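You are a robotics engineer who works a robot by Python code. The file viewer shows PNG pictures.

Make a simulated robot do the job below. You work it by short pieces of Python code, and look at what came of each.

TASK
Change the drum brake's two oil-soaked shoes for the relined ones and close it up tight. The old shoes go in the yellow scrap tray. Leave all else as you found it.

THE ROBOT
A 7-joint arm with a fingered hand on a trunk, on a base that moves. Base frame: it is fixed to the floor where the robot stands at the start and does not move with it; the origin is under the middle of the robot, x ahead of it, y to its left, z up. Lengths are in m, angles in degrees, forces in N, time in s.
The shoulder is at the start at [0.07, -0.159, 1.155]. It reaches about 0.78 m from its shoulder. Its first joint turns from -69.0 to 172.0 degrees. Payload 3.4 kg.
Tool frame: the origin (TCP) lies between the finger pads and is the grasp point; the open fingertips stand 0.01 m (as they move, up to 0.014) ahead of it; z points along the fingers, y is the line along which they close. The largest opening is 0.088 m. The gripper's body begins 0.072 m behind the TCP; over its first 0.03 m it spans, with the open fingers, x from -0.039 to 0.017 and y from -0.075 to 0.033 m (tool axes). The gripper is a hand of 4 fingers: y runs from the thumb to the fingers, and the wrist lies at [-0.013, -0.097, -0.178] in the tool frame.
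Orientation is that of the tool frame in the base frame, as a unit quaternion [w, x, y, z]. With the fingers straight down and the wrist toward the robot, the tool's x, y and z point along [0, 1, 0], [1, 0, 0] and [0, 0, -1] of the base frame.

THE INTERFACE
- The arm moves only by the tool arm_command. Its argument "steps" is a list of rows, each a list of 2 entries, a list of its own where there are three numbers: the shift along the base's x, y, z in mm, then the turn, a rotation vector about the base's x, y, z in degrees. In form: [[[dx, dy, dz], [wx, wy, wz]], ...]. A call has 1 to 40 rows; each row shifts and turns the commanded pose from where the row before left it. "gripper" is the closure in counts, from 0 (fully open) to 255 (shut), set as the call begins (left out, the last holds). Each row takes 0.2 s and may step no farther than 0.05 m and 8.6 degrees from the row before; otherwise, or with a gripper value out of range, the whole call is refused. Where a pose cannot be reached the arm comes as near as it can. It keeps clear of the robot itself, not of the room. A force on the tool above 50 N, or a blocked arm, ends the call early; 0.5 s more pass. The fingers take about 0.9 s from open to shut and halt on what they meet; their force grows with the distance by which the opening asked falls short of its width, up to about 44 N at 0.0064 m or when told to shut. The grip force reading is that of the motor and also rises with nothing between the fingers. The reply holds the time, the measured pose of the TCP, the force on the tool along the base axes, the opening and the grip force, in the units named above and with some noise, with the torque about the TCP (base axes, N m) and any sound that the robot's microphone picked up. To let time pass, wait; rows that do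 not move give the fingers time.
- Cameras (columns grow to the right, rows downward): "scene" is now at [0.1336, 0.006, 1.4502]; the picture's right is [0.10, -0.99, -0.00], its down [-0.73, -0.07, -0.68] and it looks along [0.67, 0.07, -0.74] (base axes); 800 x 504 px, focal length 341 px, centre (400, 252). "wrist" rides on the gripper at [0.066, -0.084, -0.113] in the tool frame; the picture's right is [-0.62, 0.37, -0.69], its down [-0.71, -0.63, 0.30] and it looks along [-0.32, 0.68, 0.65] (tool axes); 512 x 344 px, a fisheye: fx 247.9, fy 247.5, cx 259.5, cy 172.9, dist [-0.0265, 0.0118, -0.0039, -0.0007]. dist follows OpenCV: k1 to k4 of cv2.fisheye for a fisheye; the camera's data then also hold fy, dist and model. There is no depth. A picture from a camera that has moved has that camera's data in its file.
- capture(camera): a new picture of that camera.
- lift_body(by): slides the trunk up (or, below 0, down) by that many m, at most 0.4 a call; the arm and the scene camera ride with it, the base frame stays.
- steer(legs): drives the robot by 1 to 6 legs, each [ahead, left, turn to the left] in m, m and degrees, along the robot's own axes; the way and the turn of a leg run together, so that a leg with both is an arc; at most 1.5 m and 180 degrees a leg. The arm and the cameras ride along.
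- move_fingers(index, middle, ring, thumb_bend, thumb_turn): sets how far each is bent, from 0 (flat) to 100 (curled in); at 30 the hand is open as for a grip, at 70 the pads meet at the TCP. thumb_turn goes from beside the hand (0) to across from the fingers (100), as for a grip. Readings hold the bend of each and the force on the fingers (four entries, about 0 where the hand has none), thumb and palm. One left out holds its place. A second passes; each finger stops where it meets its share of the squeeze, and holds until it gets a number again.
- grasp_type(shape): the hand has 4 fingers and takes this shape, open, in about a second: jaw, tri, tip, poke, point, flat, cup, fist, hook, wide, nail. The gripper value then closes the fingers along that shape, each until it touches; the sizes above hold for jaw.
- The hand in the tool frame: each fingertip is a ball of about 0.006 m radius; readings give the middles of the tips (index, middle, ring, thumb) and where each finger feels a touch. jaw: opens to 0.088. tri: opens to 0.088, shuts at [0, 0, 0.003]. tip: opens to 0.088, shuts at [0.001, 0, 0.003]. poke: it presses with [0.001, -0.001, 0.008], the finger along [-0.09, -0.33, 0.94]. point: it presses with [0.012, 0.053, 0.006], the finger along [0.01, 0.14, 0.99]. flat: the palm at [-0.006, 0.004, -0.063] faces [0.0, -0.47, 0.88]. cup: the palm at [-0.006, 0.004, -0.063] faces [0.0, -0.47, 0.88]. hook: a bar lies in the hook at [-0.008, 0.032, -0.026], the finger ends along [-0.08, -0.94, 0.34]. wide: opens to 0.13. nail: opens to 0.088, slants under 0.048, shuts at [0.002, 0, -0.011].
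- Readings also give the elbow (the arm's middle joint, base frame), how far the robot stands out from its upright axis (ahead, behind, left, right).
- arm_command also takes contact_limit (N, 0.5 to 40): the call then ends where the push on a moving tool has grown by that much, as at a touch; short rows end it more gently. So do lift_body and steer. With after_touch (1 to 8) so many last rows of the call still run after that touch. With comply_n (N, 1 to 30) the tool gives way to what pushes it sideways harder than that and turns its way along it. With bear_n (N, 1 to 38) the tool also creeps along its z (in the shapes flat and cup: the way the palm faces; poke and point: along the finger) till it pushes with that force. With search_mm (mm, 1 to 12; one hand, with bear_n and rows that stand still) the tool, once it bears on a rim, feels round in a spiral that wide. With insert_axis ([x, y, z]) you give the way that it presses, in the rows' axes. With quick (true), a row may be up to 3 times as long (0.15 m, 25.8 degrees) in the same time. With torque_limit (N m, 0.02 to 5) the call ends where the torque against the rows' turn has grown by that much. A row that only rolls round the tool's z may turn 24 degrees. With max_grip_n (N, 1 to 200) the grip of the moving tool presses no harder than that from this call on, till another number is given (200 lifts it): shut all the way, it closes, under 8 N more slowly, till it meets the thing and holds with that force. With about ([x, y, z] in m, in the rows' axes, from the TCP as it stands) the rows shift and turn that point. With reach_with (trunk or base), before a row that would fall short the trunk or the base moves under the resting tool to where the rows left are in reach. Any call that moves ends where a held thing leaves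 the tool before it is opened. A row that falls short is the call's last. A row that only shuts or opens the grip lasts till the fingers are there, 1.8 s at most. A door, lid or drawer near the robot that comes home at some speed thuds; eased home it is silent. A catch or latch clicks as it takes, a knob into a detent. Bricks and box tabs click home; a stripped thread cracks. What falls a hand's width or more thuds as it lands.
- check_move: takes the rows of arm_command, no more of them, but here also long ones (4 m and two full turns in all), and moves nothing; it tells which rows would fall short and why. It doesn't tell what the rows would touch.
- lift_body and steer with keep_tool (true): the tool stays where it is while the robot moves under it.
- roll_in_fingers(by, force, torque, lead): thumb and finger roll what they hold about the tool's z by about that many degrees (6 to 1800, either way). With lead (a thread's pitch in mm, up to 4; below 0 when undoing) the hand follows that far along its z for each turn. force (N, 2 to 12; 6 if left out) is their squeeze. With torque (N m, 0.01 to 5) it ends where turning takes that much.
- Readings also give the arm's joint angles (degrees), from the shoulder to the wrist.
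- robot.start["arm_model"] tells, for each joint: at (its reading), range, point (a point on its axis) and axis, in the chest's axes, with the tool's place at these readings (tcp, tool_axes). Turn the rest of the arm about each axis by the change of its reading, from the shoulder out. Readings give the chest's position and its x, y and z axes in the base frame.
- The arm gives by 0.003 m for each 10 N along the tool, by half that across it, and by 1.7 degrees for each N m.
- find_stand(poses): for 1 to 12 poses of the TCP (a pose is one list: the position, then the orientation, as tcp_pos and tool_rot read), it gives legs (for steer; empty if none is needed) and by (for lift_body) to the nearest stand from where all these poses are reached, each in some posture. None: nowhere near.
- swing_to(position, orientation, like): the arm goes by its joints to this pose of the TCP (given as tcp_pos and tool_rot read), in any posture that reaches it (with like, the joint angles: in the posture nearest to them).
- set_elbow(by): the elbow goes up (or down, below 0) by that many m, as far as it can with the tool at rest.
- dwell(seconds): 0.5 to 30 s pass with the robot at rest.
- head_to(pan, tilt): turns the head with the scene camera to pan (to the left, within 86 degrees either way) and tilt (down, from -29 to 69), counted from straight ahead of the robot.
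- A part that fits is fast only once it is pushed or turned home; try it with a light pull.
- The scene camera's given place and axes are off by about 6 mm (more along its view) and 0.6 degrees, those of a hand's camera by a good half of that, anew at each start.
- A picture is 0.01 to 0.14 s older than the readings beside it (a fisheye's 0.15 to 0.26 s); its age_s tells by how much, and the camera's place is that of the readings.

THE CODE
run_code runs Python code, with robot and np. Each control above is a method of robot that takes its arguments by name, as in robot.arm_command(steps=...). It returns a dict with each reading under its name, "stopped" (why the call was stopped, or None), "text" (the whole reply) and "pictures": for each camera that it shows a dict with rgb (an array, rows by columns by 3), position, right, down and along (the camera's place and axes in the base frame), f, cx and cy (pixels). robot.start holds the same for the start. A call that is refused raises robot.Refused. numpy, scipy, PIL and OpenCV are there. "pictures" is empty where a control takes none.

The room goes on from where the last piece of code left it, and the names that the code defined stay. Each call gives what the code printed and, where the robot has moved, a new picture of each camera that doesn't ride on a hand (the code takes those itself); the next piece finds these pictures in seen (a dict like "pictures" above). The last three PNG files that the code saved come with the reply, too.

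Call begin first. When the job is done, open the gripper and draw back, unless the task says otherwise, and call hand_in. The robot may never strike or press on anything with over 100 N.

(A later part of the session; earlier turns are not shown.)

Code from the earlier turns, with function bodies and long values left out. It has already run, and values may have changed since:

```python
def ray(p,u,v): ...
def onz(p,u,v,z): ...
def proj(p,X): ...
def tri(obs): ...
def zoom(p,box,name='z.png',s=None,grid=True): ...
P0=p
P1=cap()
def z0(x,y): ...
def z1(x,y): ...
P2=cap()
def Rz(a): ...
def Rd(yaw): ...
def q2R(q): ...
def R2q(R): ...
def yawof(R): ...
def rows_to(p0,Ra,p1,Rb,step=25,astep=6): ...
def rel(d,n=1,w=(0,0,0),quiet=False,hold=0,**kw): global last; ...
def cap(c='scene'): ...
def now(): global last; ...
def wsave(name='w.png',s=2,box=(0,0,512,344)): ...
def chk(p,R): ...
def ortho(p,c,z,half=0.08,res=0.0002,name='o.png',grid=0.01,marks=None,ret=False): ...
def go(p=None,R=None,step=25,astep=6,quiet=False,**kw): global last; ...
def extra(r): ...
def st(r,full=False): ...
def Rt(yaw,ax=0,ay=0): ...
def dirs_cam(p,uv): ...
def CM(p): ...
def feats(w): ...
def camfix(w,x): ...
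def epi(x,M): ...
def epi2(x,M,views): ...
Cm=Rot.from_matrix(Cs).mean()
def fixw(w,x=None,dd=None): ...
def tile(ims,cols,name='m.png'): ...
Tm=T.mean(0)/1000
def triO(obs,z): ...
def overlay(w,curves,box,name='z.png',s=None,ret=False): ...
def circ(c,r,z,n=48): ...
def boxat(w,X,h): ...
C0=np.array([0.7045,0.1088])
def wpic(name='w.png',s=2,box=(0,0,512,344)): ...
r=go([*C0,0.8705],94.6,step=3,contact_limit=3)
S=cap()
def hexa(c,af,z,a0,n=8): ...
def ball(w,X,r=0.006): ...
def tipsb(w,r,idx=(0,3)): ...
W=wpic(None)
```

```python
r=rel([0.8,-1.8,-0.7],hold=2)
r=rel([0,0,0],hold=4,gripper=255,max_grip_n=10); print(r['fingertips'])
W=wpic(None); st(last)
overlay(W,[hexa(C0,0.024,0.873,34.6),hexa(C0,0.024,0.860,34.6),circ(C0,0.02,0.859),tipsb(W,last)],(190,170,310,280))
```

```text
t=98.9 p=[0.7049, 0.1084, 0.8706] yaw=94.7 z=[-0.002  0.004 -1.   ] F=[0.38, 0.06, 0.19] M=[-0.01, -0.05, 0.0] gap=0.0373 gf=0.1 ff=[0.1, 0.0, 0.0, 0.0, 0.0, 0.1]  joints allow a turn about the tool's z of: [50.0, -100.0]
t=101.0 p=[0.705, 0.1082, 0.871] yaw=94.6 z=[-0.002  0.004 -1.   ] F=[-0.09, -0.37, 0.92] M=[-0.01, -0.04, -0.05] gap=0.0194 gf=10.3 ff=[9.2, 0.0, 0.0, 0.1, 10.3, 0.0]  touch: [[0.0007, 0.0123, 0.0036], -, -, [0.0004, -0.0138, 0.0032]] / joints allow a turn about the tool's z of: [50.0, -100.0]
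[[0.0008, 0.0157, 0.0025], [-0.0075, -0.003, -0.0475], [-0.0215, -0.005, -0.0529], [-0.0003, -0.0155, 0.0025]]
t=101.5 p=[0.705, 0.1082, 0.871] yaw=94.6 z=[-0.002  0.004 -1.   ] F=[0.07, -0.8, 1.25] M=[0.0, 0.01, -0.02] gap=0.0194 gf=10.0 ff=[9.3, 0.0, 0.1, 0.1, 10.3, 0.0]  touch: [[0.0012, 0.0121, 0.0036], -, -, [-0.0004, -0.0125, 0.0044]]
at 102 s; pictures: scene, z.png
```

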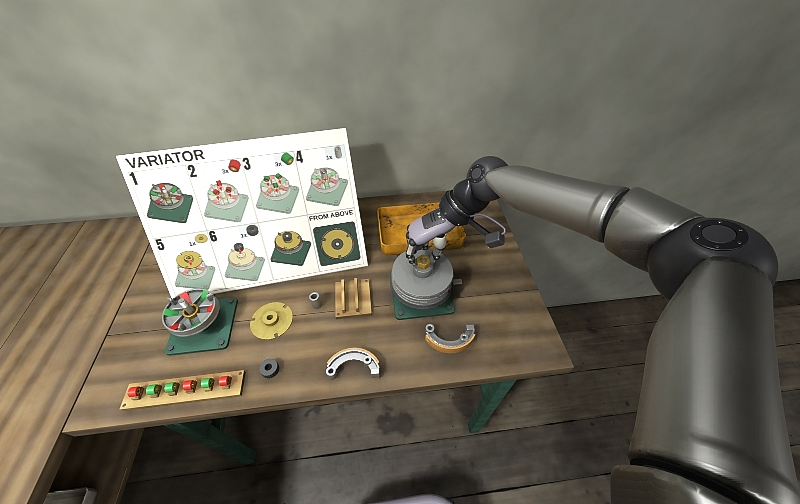

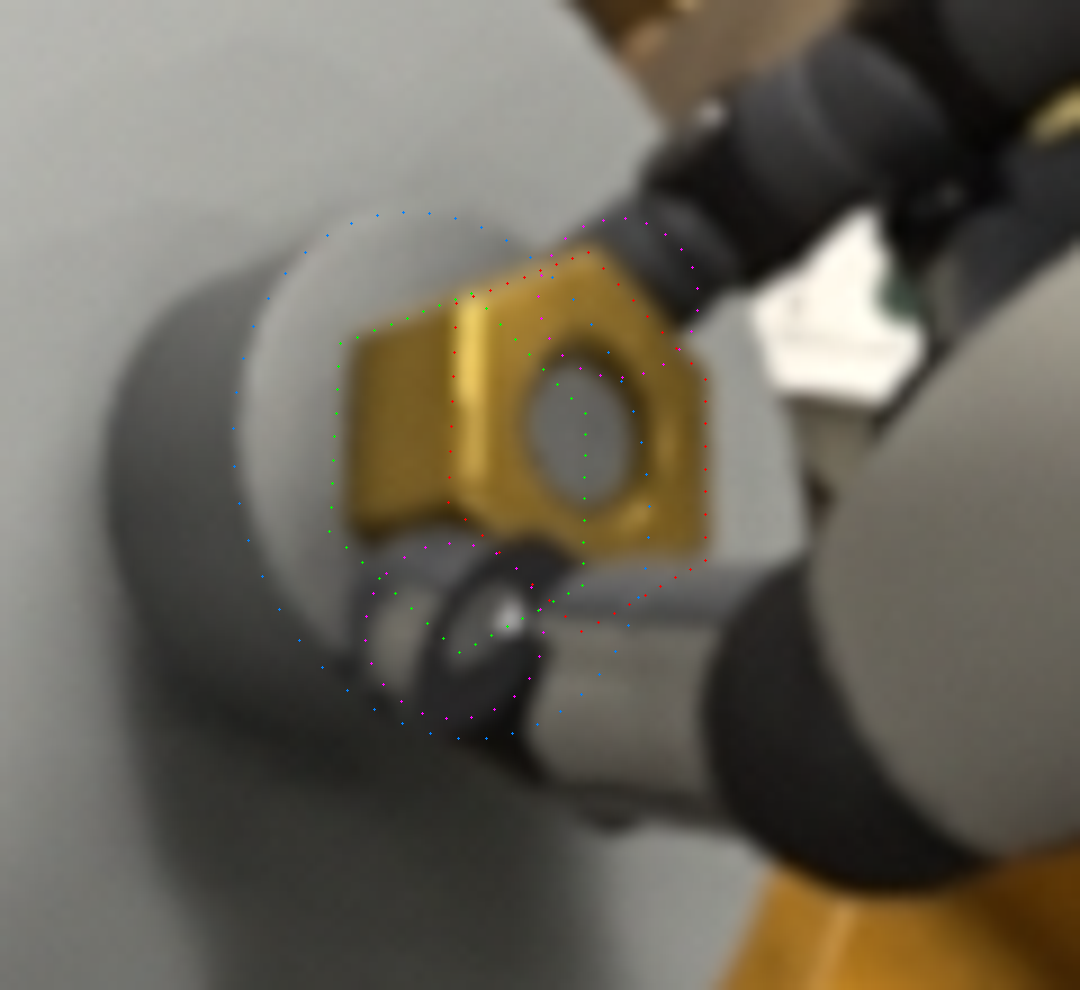

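```python
r=rel([0,0,0],hold=3,gripper=255,max_grip_n=30)
for k in range(8):
    r=rel([0,0,0],w=(0,0,2.5),hold=2,quiet=True); print(round(yawof(q2R(r['tool_rot'])),1),r['moment'],r['mean force'],r['finger_gap'],r['finger forces'],extra(r))
W=wpic(None)
ortho(W,C0,0.873,half=0.035,res=0.0001,marks=[C0])
```

```text
t=102.9 p=[0.705, 0.1079, 0.8708] yaw=94.7 z=[-0.002  0.004 -1.   ] F=[0.23, -0.89, 0.83] M=[0.01, 0.03, -0.01] gap=0.0164 gf=29.8 ff=[27.3, 0.0, 0.1, 0.0, 28.4, 0.0]  touch: [[0.0005, 0.0131, 0.0032], -, -, [-0.0005, -0.0122, 0.0028]] / joints allow a turn about the tool's z of: [50.0, -100.0]
97.0 [0.03, 0.01, -0.11] [0.65, -1.25, 0.0] 0.0164 [27.9, 0.0, 0.1, 0.1, 27.9, 0.0] touch: [[0.0, 0.0127, 0.0031], -, -, [0.001, -0.0114, 0.002]] / joints allow a turn about the tool's z of: [50.0, -100.0]
99.4 [0.03, -0.06, -0.07] [0.84, -1.06, -0.28] 0.0164 [27.5, 0.0, 0.0, 0.0, 28.1, 0.1] touch: [[0.0005, 0.0141, 0.0029], -, -, [0.0007, -0.0111, 0.0026]] / joints allow a turn about the tool's z of: [50.0, -100.0]
101.7 [0.05, -0.02, -0.08] [2.1, -0.5, 0.06] 0.0164 [28.0, 0.0, 0.0, 0.0, 27.9, 0.0] touch: [[0.0005, 0.0126, 0.0031], -, -, [0.0015, -0.0111, 0.0026]] / joints allow a turn about the tool's z of: [50.0, -100.0]
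104.5 [0.06, 0.06, -0.08] [1.01, -1.12, 0.62] 0.0159 [28.5, 0.1, 0.1, 0.0, 28.2, 0.0] touch: [[0.0013, 0.0132, 0.0029], -, -, [0.0013, -0.0111, 0.0024]] / joints allow a turn about the tool's z of: [60.0, -90.0]
106.9 [0.04, 0.02, -0.05] [-0.33, -1.44, 0.11] 0.0159 [28.1, 0.0, 0.0, 0.0, 28.8, 0.1] touch: [[-0.0002, 0.0131, 0.0038], -, -, [0.0, -0.0109, 0.0024]] / joints allow a turn about the tool's z of: [60.0, -90.0]
109.5 [0.03, 0.02, -0.01] [-0.5, -0.55, -0.17] 0.0159 [28.6, 0.0, 0.0, 0.1, 28.4, 0.0] touch: [[0.0013, 0.0129, 0.0027], -, -, [-0.0005, -0.0111, 0.0022]] / joints allow a turn about the tool's z of: [60.0, -90.0]
112.0 [0.06, 0.0, -0.05] [-0.05, -1.38, -0.1] 0.0158 [28.2, 0.1, 0.0, 0.0, 28.8, 0.0] touch: [[0.0007, 0.0136, 0.0027], -, -, [-0.0001, -0.0111, 0.0028]] / joints allow a turn about the tool's z of: [60.0, -90.0]
114.6 [0.05, 0.04, 0.01] [-1.01, -0.94, -0.07] 0.0156 [28.6, 0.0, 0.0, 0.0, 27.8, 0.0] touch: [[0.0009, 0.0129, 0.0034], -, -, [-0.0005, -0.0118, 0.0024]] / joints allow a turn about the tool's z of: [70.0, -80.0]
at 110 s; pictures: scene, o.png
```

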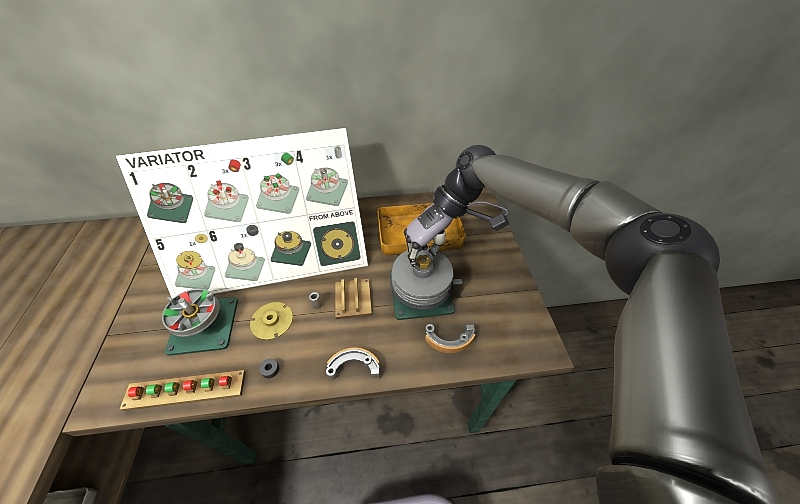

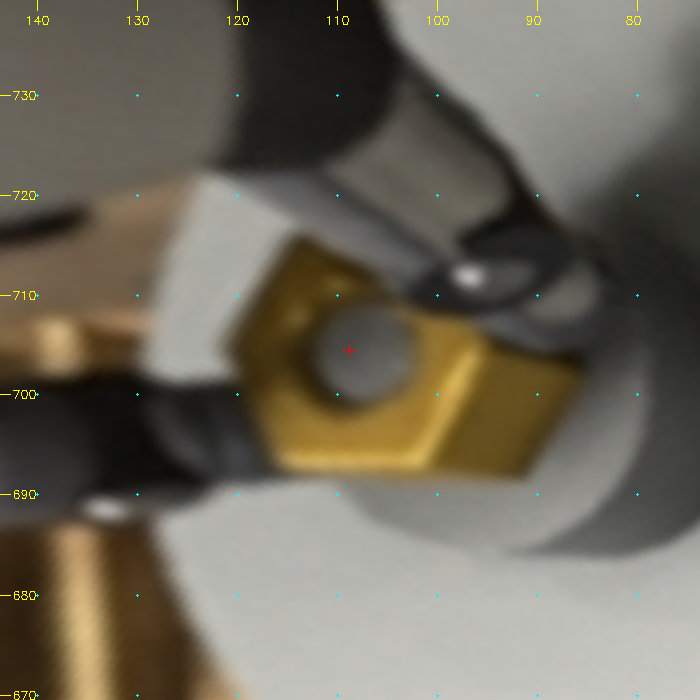

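```python
r=rel([0,0,0],hold=2,gripper=255,max_grip_n=8,quiet=True)
r=robot.roll_in_fingers(by=-360,lead=-2.0,force=6); st(r)
W=wpic(None); st(last)
overlay(W,[circ(C0,0.006,0.873),circ(C0,0.006,0.875),circ(C0,0.02,0.859),tipsb(W,last)],(190,170,310,280))
S=cap(); zoom(S,(390,230,460,300),'s.png')
```

```text
t=151.2 p=[0.7044, 0.1082, 0.8729] yaw=174.5 z=[-0.006  0.003 -1.   ] F=[-0.09, -0.12, -0.15] M=[0.02, -0.01, 0.04] gap=0.0288 gf=0.0 ff=[0.0, 0.0, 0.0, 0.0, 0.0, 0.1]  fingers rolled: -360.0 / strokes: 4
t=151.8 p=[0.7044, 0.1082, 0.8729] yaw=174.5 z=[-0.006  0.003 -1.   ] F=[-0.1, 0.24, -0.18] M=[0.02, -0.02, 0.01] gap=0.0288 gf=0.1 ff=[0.0, 0.1, 0.1, 0.0, 0.0, 0.0]
at 152 s; pictures: scene, z.png, s.png
```

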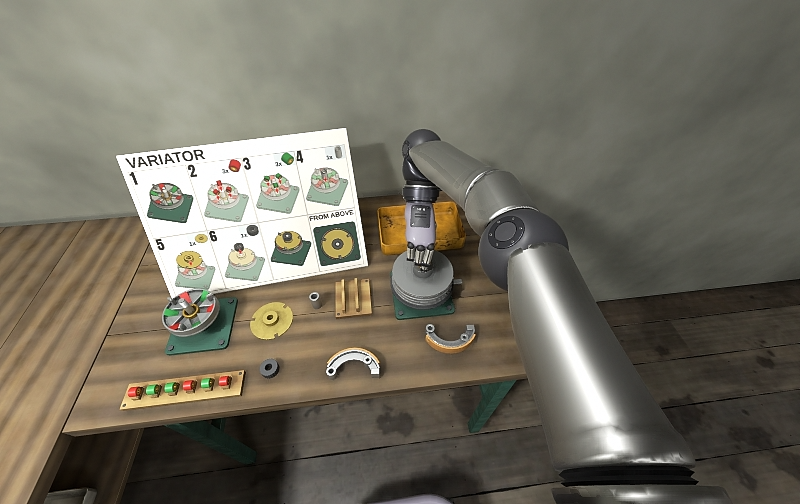

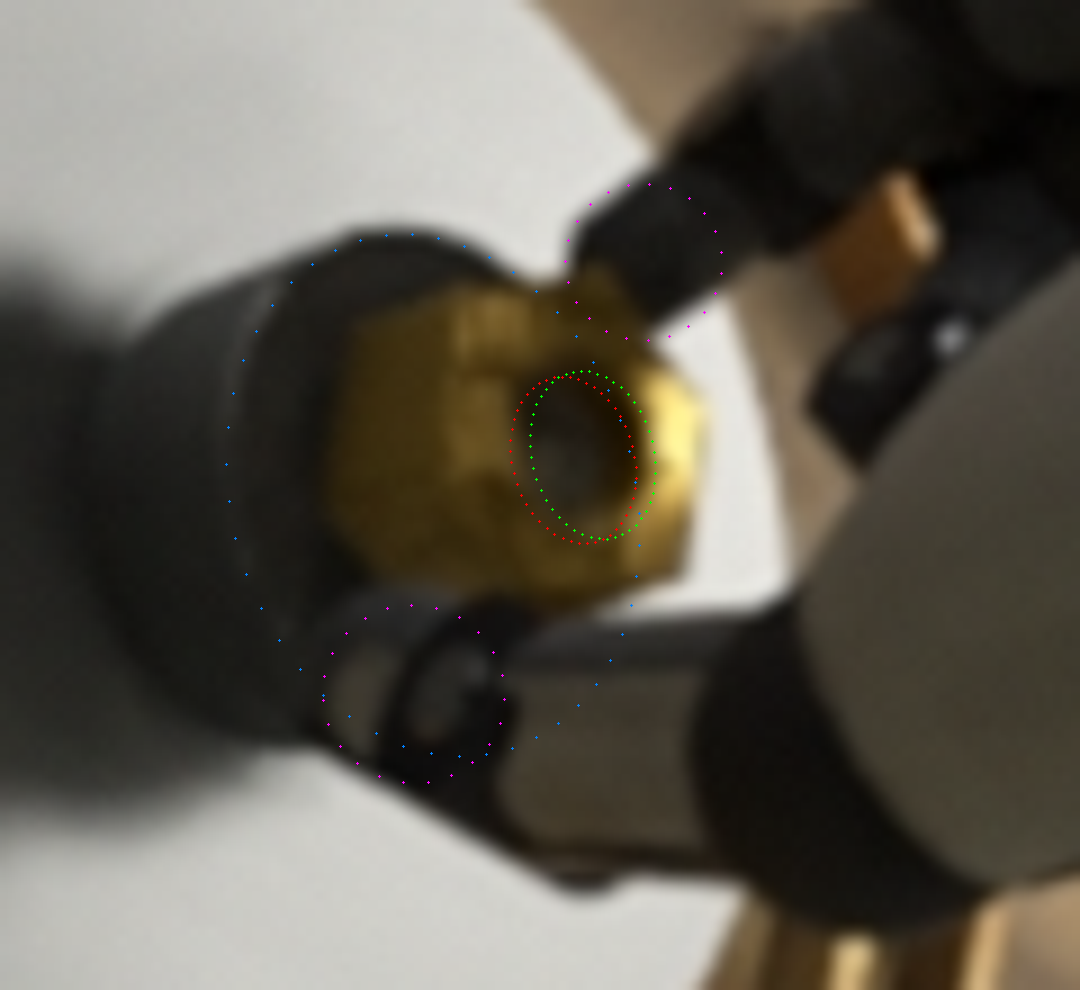

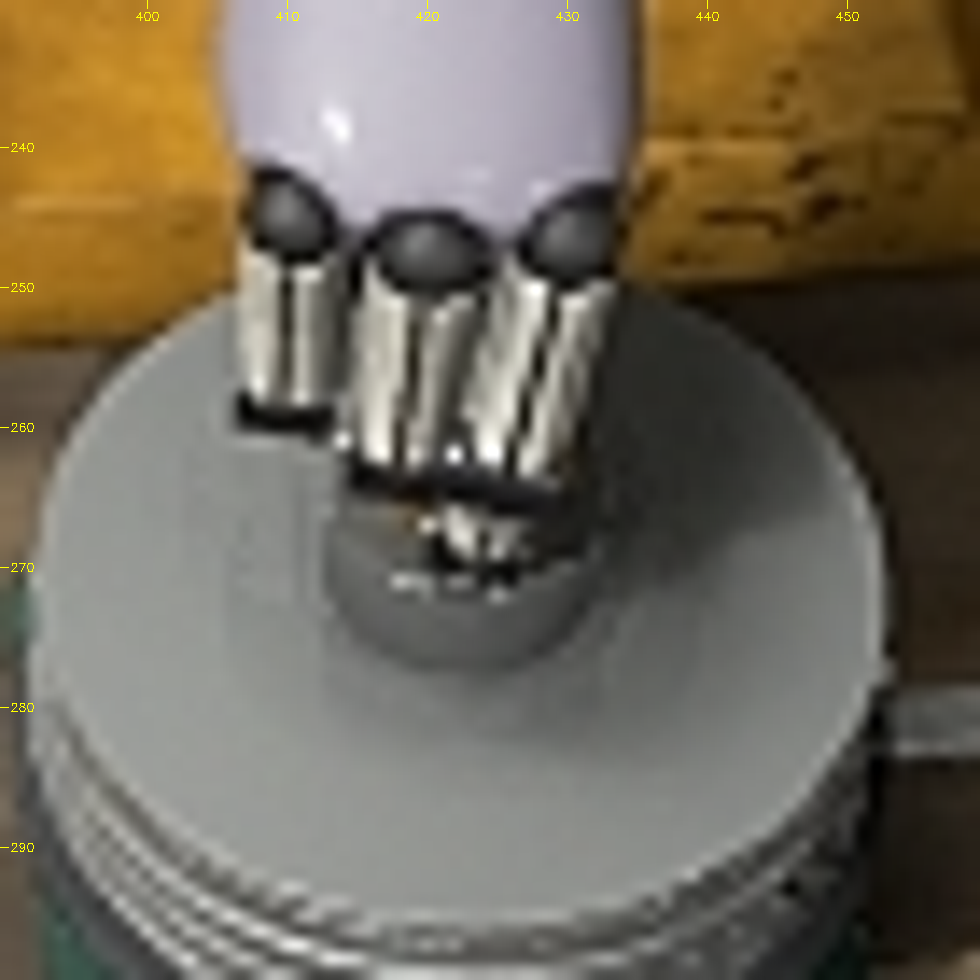

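```python
print('poster top right',tri([(P0,333.5,127),(P1,341.5,91),(P2,343.5,104)]))
print('poster bottom right',tri([(P0,345,242),(P1,346.5,229),(P2,365.5,251.5)]))
print(last['joint angles'],last['elbow'])
r=rel([0,0,0],gripper=140,quiet=True)
r=go([*C0,0.8725],70,astep=8)
W=wpic(None)
ortho(W,C0,0.875,half=0.035,res=0.0001,marks=[C0])
```

```text
poster top right (array([0.9245, 0.2528, 1.0315]), [1.4, 1.7, 0.4])
poster bottom right (array([0.7852, 0.229 , 0.7608]), [0.6, 0.7, 0.2])
[94.0, 8.2, 51.4, 29.6, -37.4, -109.4, -152.5] [0.524, 0.0285, 1.1062]
t=156.4 p=[0.7042, 0.1078, 0.8727] yaw=70.1 z=[-0.006  0.003 -1.   ] F=[0.4, -0.6, -0.2] M=[-0.01, 0.03, 0.01] gap=0.0386 gf=0.0 ff=[0.1, 0.0, 0.0, 0.0, 0.1, 0.0]  joints allow a turn about the tool's z of: [70.0, -130.0]
at 157 s; pictures: scene, o.png
```

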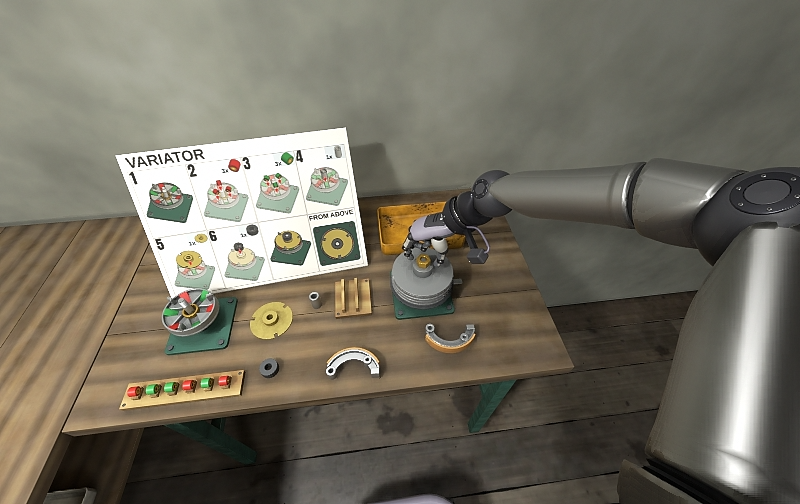

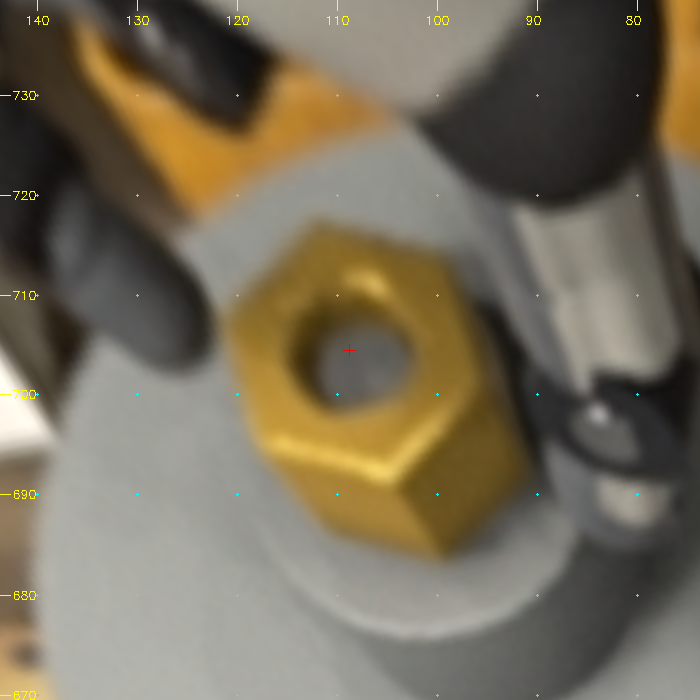

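```python
r=go([*C0,0.8722],45,astep=8)
def undo_stroke(pitch=2.0,ang=120,g=8):
    r=rel([0,0,0],hold=3,gripper=255,max_grip_n=g,quiet=True); f0=r['mean force']; gap0=r['finger_gap']
    r=rel([0,0,pitch*ang/360],n=int(ang/6),w=(0,0,ang),hold=3,quiet=True); f1=r['mean force']; m=r['moment']
    if r['stopped']: st(r); return None
    r=rel([0,0,1.2],n=2,hold=3,quiet=True); f2=r['mean force']
    print('gap',gap0,r['finger_gap'],'F0',f0,'F1',f1,'pull',f2,'M',m,'p',r['tcp_pos'],round(yawof(q2R(r['tool_rot'])),1))
    return f2[2]-f1[2],f2[2]
def back(ang=120):
    rel([0,0,-1.2],n=2,hold=1,quiet=True)
    rel([0,0,0],hold=1,gripper=140,quiet=True)
    r=rel([0,0,0],n=int(abs(ang)/8),w=(0,0,-ang),hold=2,quiet=True)
    if r['stopped']: st(r)
nturn=360+20
for k in range(3):
    a=undo_stroke(); nturn+=120
    if a is None or a[1]>-1.5: print('free?'); break
    back()
W=wpic(None); st(last)
ortho(W,C0,0.877,half=0.035,res=0.0001,marks=[C0])
```

```text
t=158.8 p=[0.7043, 0.1085, 0.8725] yaw=44.8 z=[ 0.004 -0.002 -1.   ] F=[-0.3, 0.6, -0.2] M=[0.05, 0.02, -0.01] gap=0.0386 gf=0.0 ff=[0.0, 0.0, 0.0, 0.0, 0.1, 0.0]  joints allow a turn about the tool's z of: [50.0, -160.0]
gap 0.0195 0.0202 F0 [-0.23, -0.78, 0.14] F1 [-0.25, -3.69, -0.08] pull [0.13, -2.84, 0.26] M [0.0, -0.02, -0.02] p [0.7042, 0.1075, 0.8722] 165.1
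free?
t=167.2 p=[0.7042, 0.1073, 0.8723] yaw=165.1 z=[-0.007  0.01  -1.   ] F=[-0.02, -3.2, -0.21] M=[-0.01, 0.0, 0.01] gap=0.0197 gf=7.5 ff=[7.0, 0.0, 0.0, 0.0, 7.8, 0.1]  touch: [[-0.0002, 0.0117, 0.0034], -, -, [0.0002, -0.0118, 0.0032]]
at 167 s; pictures: scene, o.png
```

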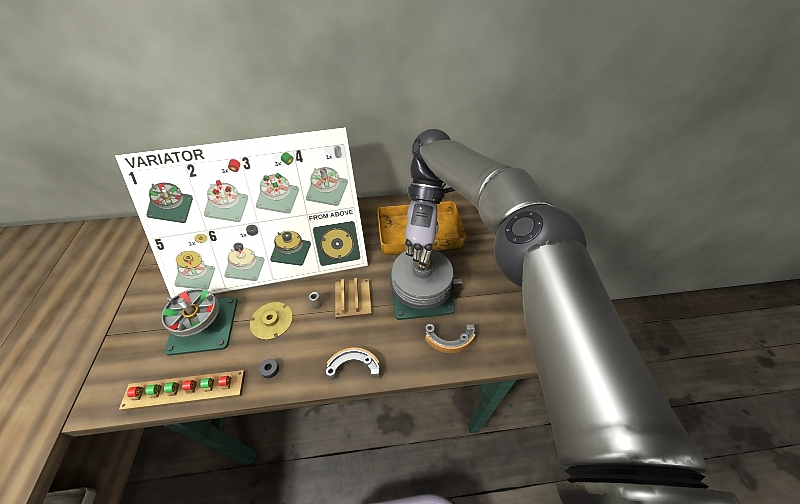

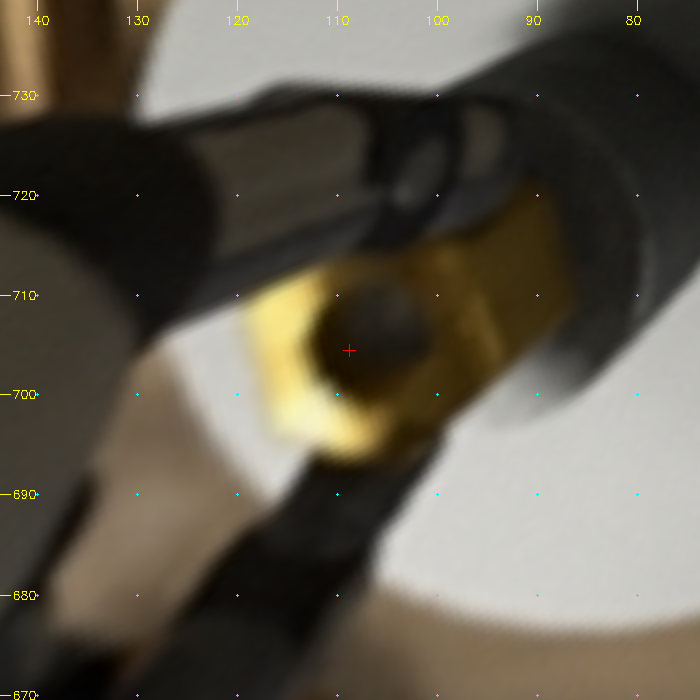

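```python
for k in range(4):
    r=rel([0,0,1.0],hold=3,quiet=True); print(r['tcp_pos'],r['mean force'],r['finger_gap'],extra(r)[:70])
    if r['mean force'][2]<-2.5: break
print(k+1)
```

```text
[0.7043, 0.1073, 0.8726] [-0.28, -3.66, -0.77] 0.0193 touch: [[-0.0003, 0.012, 0.0034], -, -, [0.0001, -0.0123, 0.0026]] / j
[0.7043, 0.1074, 0.8729] [-0.65, -4.08, -2.35] 0.0195 touch: [[0.001, 0.0116, 0.003], -, -, [0.0003, -0.0118, 0.0031]] / joi
[0.7048, 0.1077, 0.8743] [-0.02, -2.52, -3.84] 0.0188 touch: [[0.0014, 0.012, 0.0027], -, -, [-0.0004, -0.0121, 0.0031]] / j
3
at 170 s; pictures: scene
```

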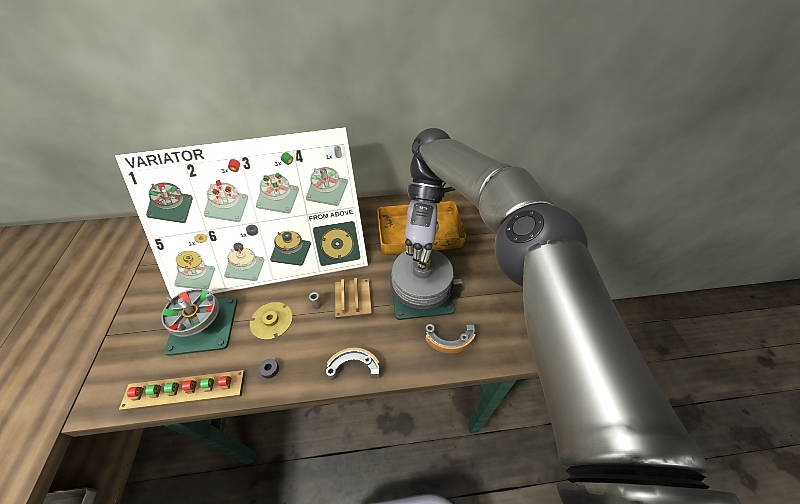

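```python
PITCH=1.85
def znut(): return 0.8700+PITCH*nturn/360/1000
def regrip(yaw):
    rel([0,0,0],hold=1,gripper=140,quiet=True)
    go([*C0,znut()],yaw,astep=8,quiet=True)
    go([*C0,znut()],yaw,astep=8,quiet=True)
def undo(ang=120,g=8):
    global nturn
    r=rel([0,0,0],hold=3,gripper=255,max_grip_n=g,quiet=True); f0=r['mean force']; gap0=r['finger_gap']; z0=r['tcp_pos'][2]
    r=rel([0,0,PITCH*ang/360],n=int(ang/6),w=(0,0,ang),hold=3,quiet=True); f1=r['mean force']; m=r['moment']
    nturn+=ang
    if r['stopped']: st(r); return True
    fs=[]
    for k in range(5):
        r=rel([0,0,1.0],hold=3,quiet=True); fs.append(r['mean force'][2])
        if fs[-1]<-2: break
    print(nturn,'gap',gap0,r['finger_gap'],'z0',z0,'F0',f0,'F1',f1,'pull',fs,'p',r['tcp_pos'])
    if fs[-1]<-2:
        rel([0,0,-len(fs)],hold=1,quiet=True); return False
    return True
rel([0,0,-4],hold=1,quiet=True)
for k in range(4):
    regrip(45)
    if undo(): print('free'); break
else: regrip(45)
W=wpic(None); st(last)
overlay(W,[circ(C0,0.006,0.873),circ(C0,0.006,znut()+0.003),circ(C0,0.02,0.859),tipsb(W,last)],(190,170,310,280))
```

```text
620 gap 0.0169 0.0205 z0 0.8735 F0 [-0.2, -0.75, 0.08] F1 [-0.35, -3.29, 0.14] pull [-0.1, -2.93] p [0.7031, 0.1083, 0.8742]
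740 gap 0.0165 0.0197 z0 0.8734 F0 [-0.11, -0.05, -0.02] F1 [-1.94, -1.57, -0.21] pull [-1.18, -2.07] p [0.7042, 0.1077, 0.8737]
860 gap 0.0195 0.019 z0 0.8733 F0 [0.15, -0.3, 0.38] F1 [-0.83, -2.86, 0.78] pull [0.59, -1.42, -3.48] p [0.7048, 0.1097, 0.8761]
980 gap 0.0195 0.0206 z0 0.8746 F0 [0.55, 0.23, 0.12] F1 [-2.89, -0.81, -0.15] pull [0.16, -1.78, -3.59] p [0.7048, 0.1085, 0.8754]
t=244.5 p=[0.7043, 0.1083, 0.8748] yaw=44.6 z=[-0.004 -0.    -1.   ] F=[0.35, 0.01, 0.17] M=[0.01, 0.02, 0.0] gap=0.0401 gf=0.0 ff=[0.0, 0.0, 0.0, 0.1, 0.1, 0.0]
at 244 s; pictures: scene, z.png
```

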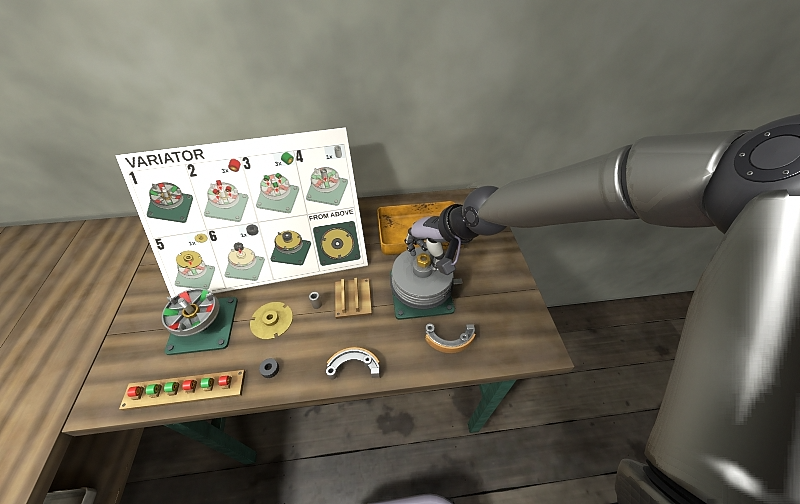

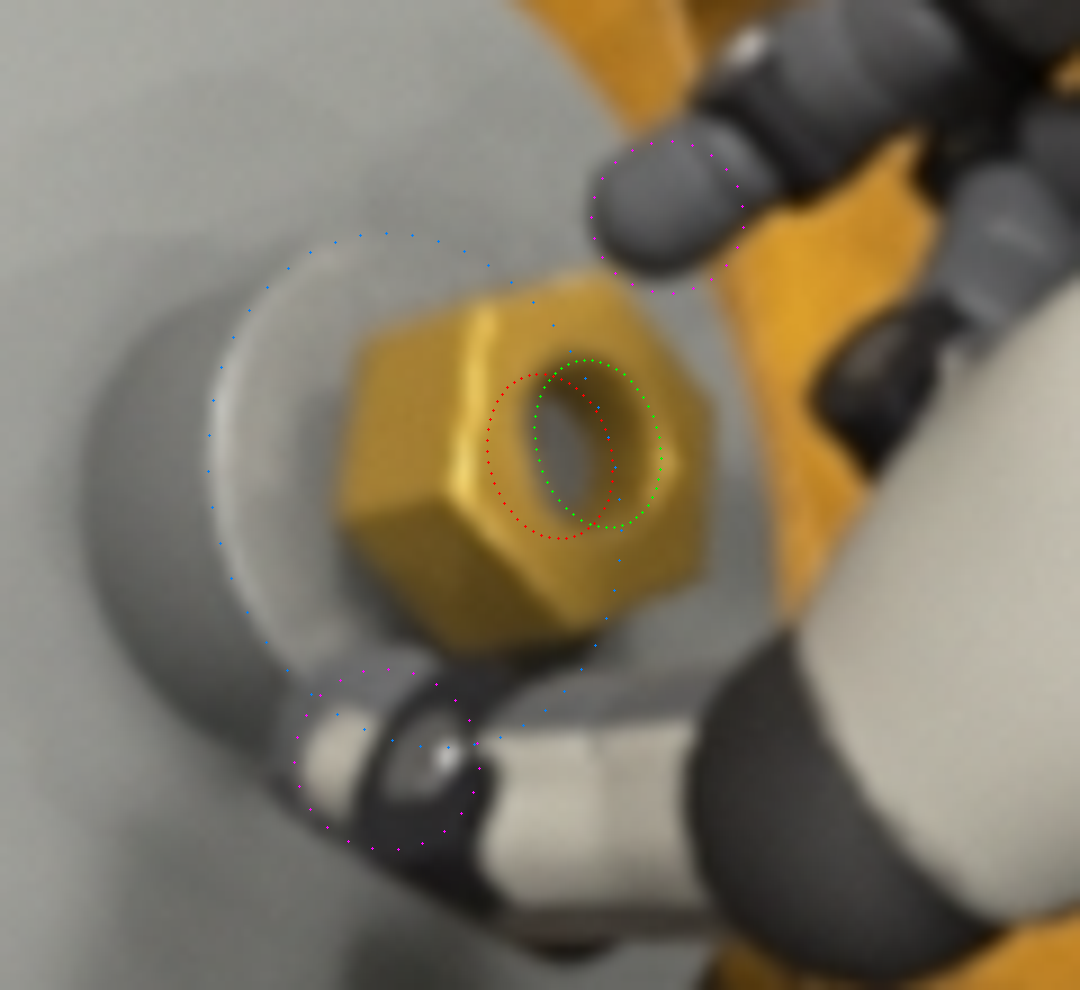

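```python
free=False
for k in range(7):
    if k: regrip(45)
    if undo(): print('free'); free=True; break
else: regrip(45)
W=wpic(None); st(last)
overlay(W,[circ(C0,0.006,0.873),circ(C0,0.006,znut()+0.003),circ(C0,0.02,0.859),tipsb(W,last)],(190,170,310,280))
```

```text
1100 gap 0.0201 0.0196 z0 0.8748 F0 [0.55, 0.32, -0.05] F1 [-0.46, -0.96, 0.98] pull [-0.24, -1.57, -3.8] p [0.7051, 0.1093, 0.877]
1220 gap 0.0201 0.0193 z0 0.8756 F0 [0.44, 0.29, 0.08] F1 [-1.41, -1.37, 1.12] pull [0.48, -1.39, -2.36] p [0.7046, 0.1083, 0.8774]
1340 gap 0.0188 0.0187 z0 0.8758 F0 [0.73, 0.48, 0.1] F1 [-2.38, -2.02, 0.62] pull [0.03, -1.46, -3.41] p [0.7031, 0.1087, 0.8766]
1460 gap 0.019 0.0177 z0 0.8787 F0 [0.32, 0.57, 0.13] F1 [-3.46, -1.31, 0.67] pull [-0.36, -1.9, -3.66] p [0.7046, 0.1081, 0.8796]
1580 gap 0.0221 0.0225 z0 0.8772 F0 [-0.26, -0.17, -0.11] F1 [-0.46, -0.11, 0.38] pull [-0.21, -0.49, -0.7, -0.92, -0.5] p [0.7041, 0.1076, 0.8801]
free
t=325.5 p=[0.7041, 0.1077, 0.8801] yaw=164.6 z=[-0.009  0.006 -1.   ] F=[-0.03, -0.22, -0.34] M=[0.0, 0.02, 0.02] gap=0.0225 gf=7.4 ff=[6.5, 0.0, 0.0, 0.0, 6.5, 0.1]  touch: [[0.0017, 0.0118, 0.0033], -, -, [0.0009, -0.0119, 0.0014]]
at 326 s; pictures: scene, z.png
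```

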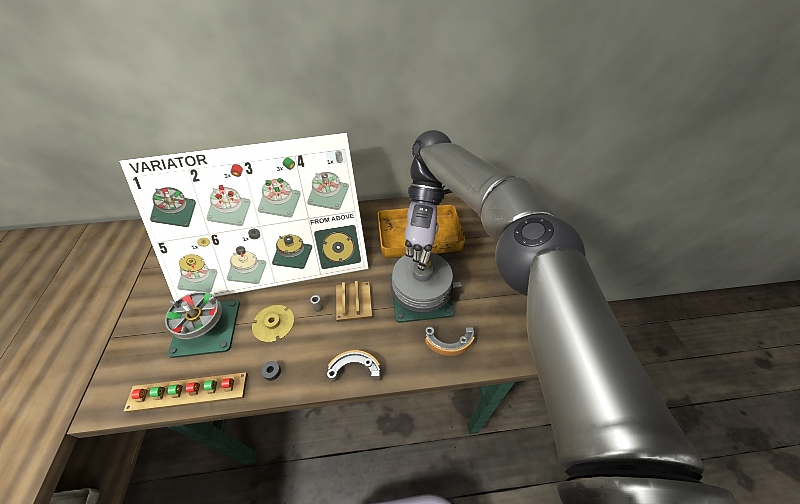

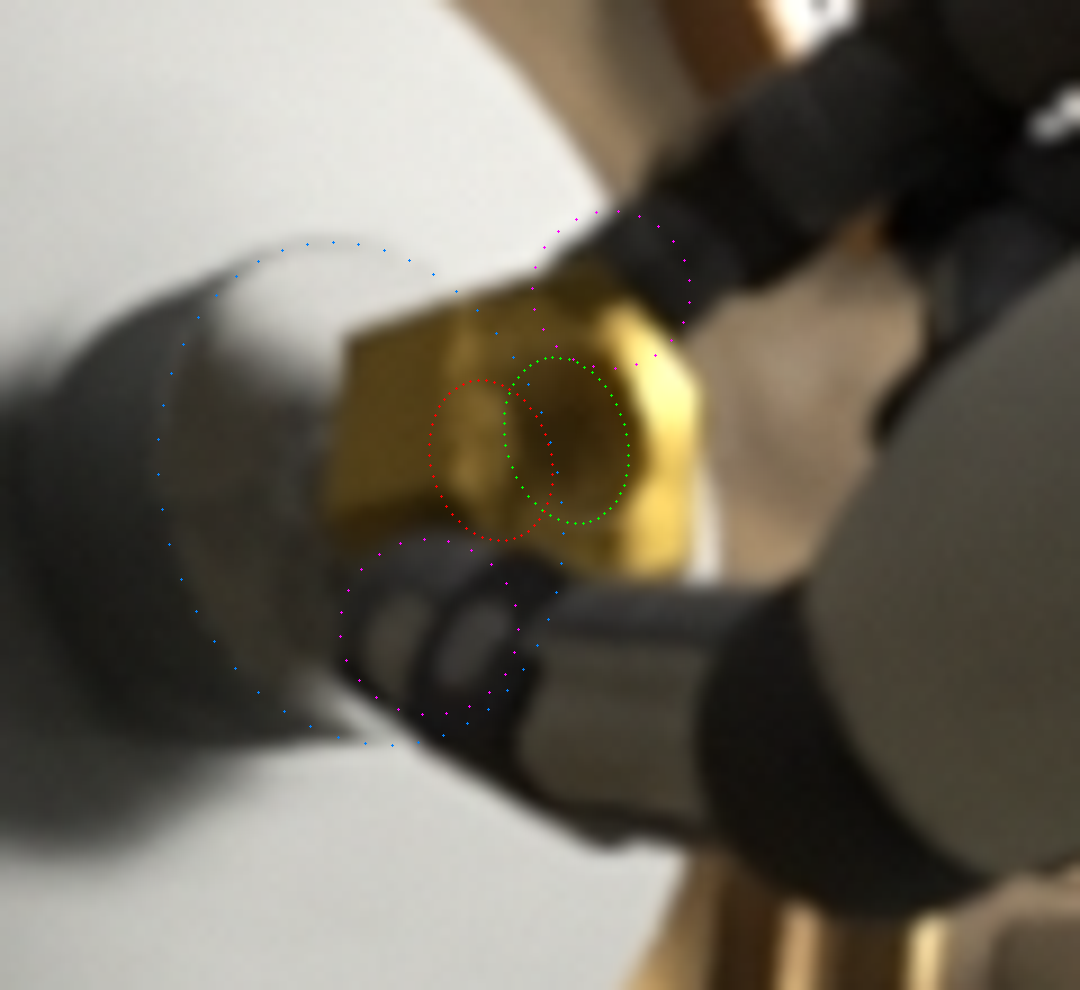

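```python
r=rel([0,0,10],n=8,hold=2,contact_limit=3)
r=rel([0,0,25],n=4,hold=2)
r=go([*C0,0.92],90,astep=6)
W=wpic(None)
Wn=W
overlay(W,[circ(C0,0.006,0.873),circ(C0,0.02,0.859),tipsb(W,last)],(150,150,330,300))
```

```text
t=327.7 p=[0.7062, 0.108, 0.8914] yaw=164.6 z=[-0.009  0.006 -1.   ] F=[-0.01, -0.52, -0.22] M=[-0.01, 0.05, 0.0] gap=0.0225 gf=8.1 ff=[6.5, 0.0, 0.1, 0.1, 6.4, 0.1]  touch: [[0.0016, 0.0119, 0.0032], -, -, [-0.0001, -0.0116, 0.0022]] / joints allow a turn about the tool's z of: [120.0, -30.0]
t=329.0 p=[0.7053, 0.1078, 0.9166] yaw=164.6 z=[-0.009  0.006 -1.   ] F=[-0.35, 0.43, -0.17] M=[0.01, 0.02, -0.02] gap=0.0225 gf=8.8 ff=[6.5, 0.1, 0.1, 0.0, 6.5, 0.1]  touch: [[0.0005, 0.0114, 0.0026], -, -, [0.0, -0.0121, 0.0023]] / joints allow a turn about the tool's z of: [130.0, -30.0]
t=332.7 p=[0.7044, 0.1081, 0.9194] yaw=90.0 z=[-0.002  0.    -1.   ] F=[0.2, -0.5, -0.7] M=[0.01, 0.01, 0.01] gap=0.022 gf=7.8 ff=[6.3, 0.0, 0.0, 0.1, 6.3, 0.1]  touch: [[0.0003, 0.0111, 0.0028], -, -, [0.0, -0.0135, 0.0017]] / joints allow a turn about the tool's z of: [50.0, -110.0]
at 333 s; pictures: scene, z.png
```

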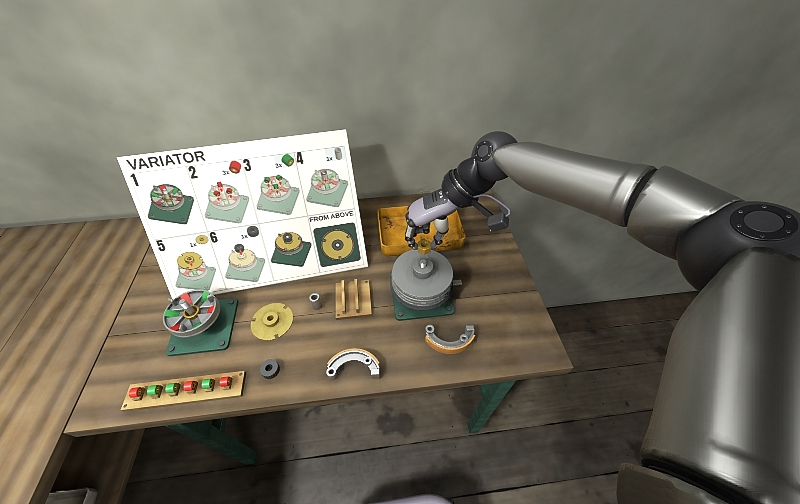

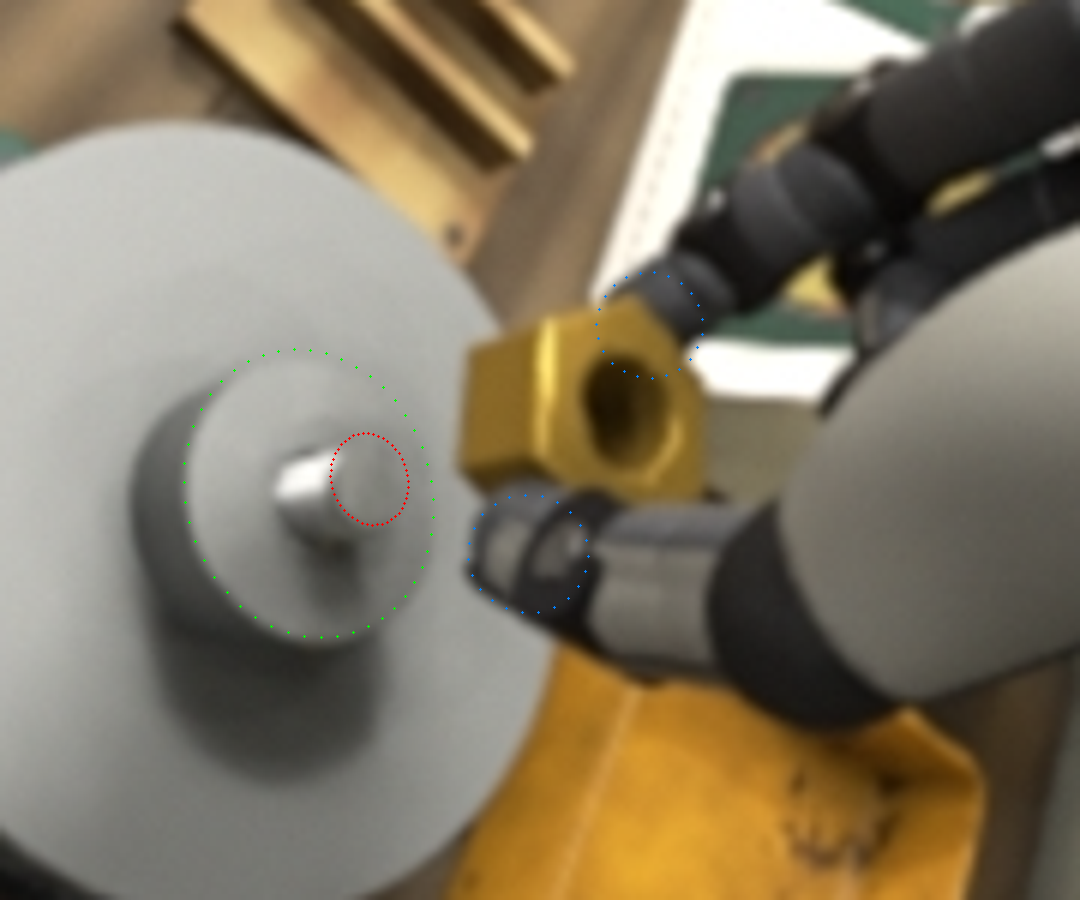

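```python
NUT=np.array([0.61,-0.075])
chk([*NUT,0.79],80)
r=go([*NUT,0.92],80)
r=go([*NUT,0.79],80,step=15); print(r['joint angles'])
r=rel([0,0,-30],n=30,contact_limit=2)
```

```text
every row is in reach
fingertips at the last pose, as now bent (base frame): [[0.612, -0.059, 0.788], [0.616, -0.077, 0.84], [0.63, -0.08, 0.846], [0.607, -0.091, 0.789]]
t=337.1 p=[0.6096, -0.0752, 0.9208] yaw=80.4 z=[ 0.005 -0.008 -1.   ] F=[0.7, -0.2, 0.1] M=[0.0, 0.0, -0.01] gap=0.0221 gf=8.2 ff=[6.7, 0.0, 0.1, 0.0, 6.7, 0.1]  touch: [[0.0007, 0.011, 0.003], -, -, [0.0001, -0.014, 0.002]] / joints allow a turn about the tool's z of: [200.0, -130.0]
t=340.0 p=[0.6095, -0.0738, 0.7891] yaw=79.9 z=[ 0.004 -0.004 -1.   ] F=[0.6, 0.3, 0.3] M=[-0.02, -0.04, -0.02] gap=0.0221 gf=8.3 ff=[6.6, 0.0, 0.0, 0.0, 6.6, 0.0]  touch: [[0.0013, 0.011, 0.0032], -, -, [-0.0002, -0.0127, 0.0028]] / joints allow a turn about the tool's z of: [40.0, -130.0]
[106.4, 77.0, 45.2, 95.2, -46.0, -47.9, -83.4]
t=344.7 p=[0.6105, -0.0728, 0.7708] yaw=79.9 z=[ 0.001  0.006 -1.   ] F=[-0.6, 0.6, 1.0] M=[-0.02, -0.01, -0.02] gap=0.0223 gf=8.0 ff=[6.6, 0.1, 0.0, 0.0, 6.8, 0.0] STOP stopped in row 21: the force on the tool changed by as much as was asked; the commanded pose now lies on the row's line, as far along as the tool got touch: [[0.0007, 0.0115, 0.003], -, -, [0.0, -0.0133, 0.002]] / joints allow a turn about the tool's z of: [30.0, -130.0] / stopped in row 21: the force on the tool changed by as much as was asked; the commanded pose now lies on the row's line, as far along as the tool got
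at 345 s; pictures: scene
```

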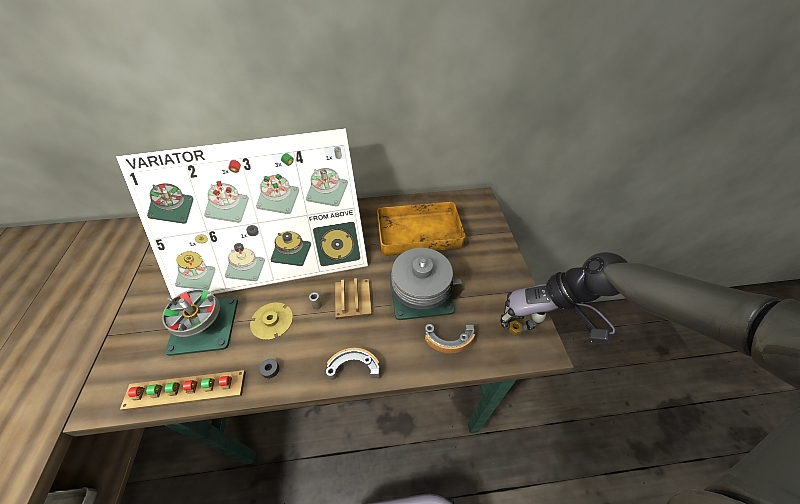

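```python
r=rel([0,0,0],hold=2,gripper=140)
r=rel([0,0,40],n=5)
Wnut=wpic('w.png',box=(130,130,370,330),s=4)
r=go([0.61,-0.073,0.92],80,quiet=True)
r=go([*C0,0.92],90,quiet=True)
r=robot.grasp_type(shape='tri'); print(r['fingertips'])
r=rel([0,0,0],hold=2,gripper=80,quiet=True); print(r['fingertips'],r['finger_gap'])
r=go([*C0,0.88],90,quiet=True)
r=go([*C0,0.8545],90,step=3,contact_limit=3)
r=go([*C0,0.8545],90)
W=wpic(None)
overlay(W,[circ(C0,0.006,0.873),circ(C0,0.02,0.859),tipsb(W,last,(0,1,3))],(150,150,330,300))
```

```text
t=346.3 p=[0.6103, -0.0755, 0.7711] yaw=79.9 z=[ 0.001  0.006 -1.   ] F=[0.07, -0.12, 0.12] M=[-0.02, -0.01, 0.03] gap=0.0398 gf=0.0 ff=[0.0, 0.1, 0.0, 0.1, 0.1, 0.1]  joints allow a turn about the tool's z of: [30.0, -130.0]
t=347.8 p=[0.6098, -0.0754, 0.8093] yaw=79.8 z=[ 0.002  0.004 -1.   ] F=[-0.5, -0.3, -0.5] M=[-0.01, 0.01, 0.0] gap=0.0403 gf=0.1 ff=[0.1, 0.1, 0.0, 0.0, 0.0, 0.1]  joints allow a turn about the tool's z of: [200.0, -130.0]
[[0.0068, 0.0495, 0.002], [-0.0075, 0.0475, 0.0045], [-0.0202, -0.0056, -0.0468], [-0.0002, -0.0495, 0.0015]]
[[0.0067, 0.0365, 0.0044], [-0.0077, 0.0362, 0.0025], [-0.0211, -0.006, -0.0463], [0.0002, -0.0362, 0.0018]] 0.0587
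t=360.7 p=[0.7047, 0.1085, 0.8573] yaw=90.1 z=[ 0.002 -0.006 -1.   ] F=[0.3, -0.3, -0.2] M=[0.0, 0.02, 0.01] gap=0.0586 gf=0.2 ff=[0.0, 0.0, 0.0, 0.0, 0.0, 0.1]  joints allow a turn about the tool's z of: [90.0, -110.0]
t=361.8 p=[0.7053, 0.1091, 0.8528] yaw=90.2 z=[-0.     0.004 -1.   ] F=[-0.5, 0.5, 0.5] M=[-0.02, -0.03, 0.02] gap=0.0586 gf=0.0 ff=[0.1, 0.0, 0.0, 0.1, 0.0, 0.0]  joints allow a turn about the tool's z of: [90.0, -110.0]
at 362 s; pictures: scene, w.png, z.png
```

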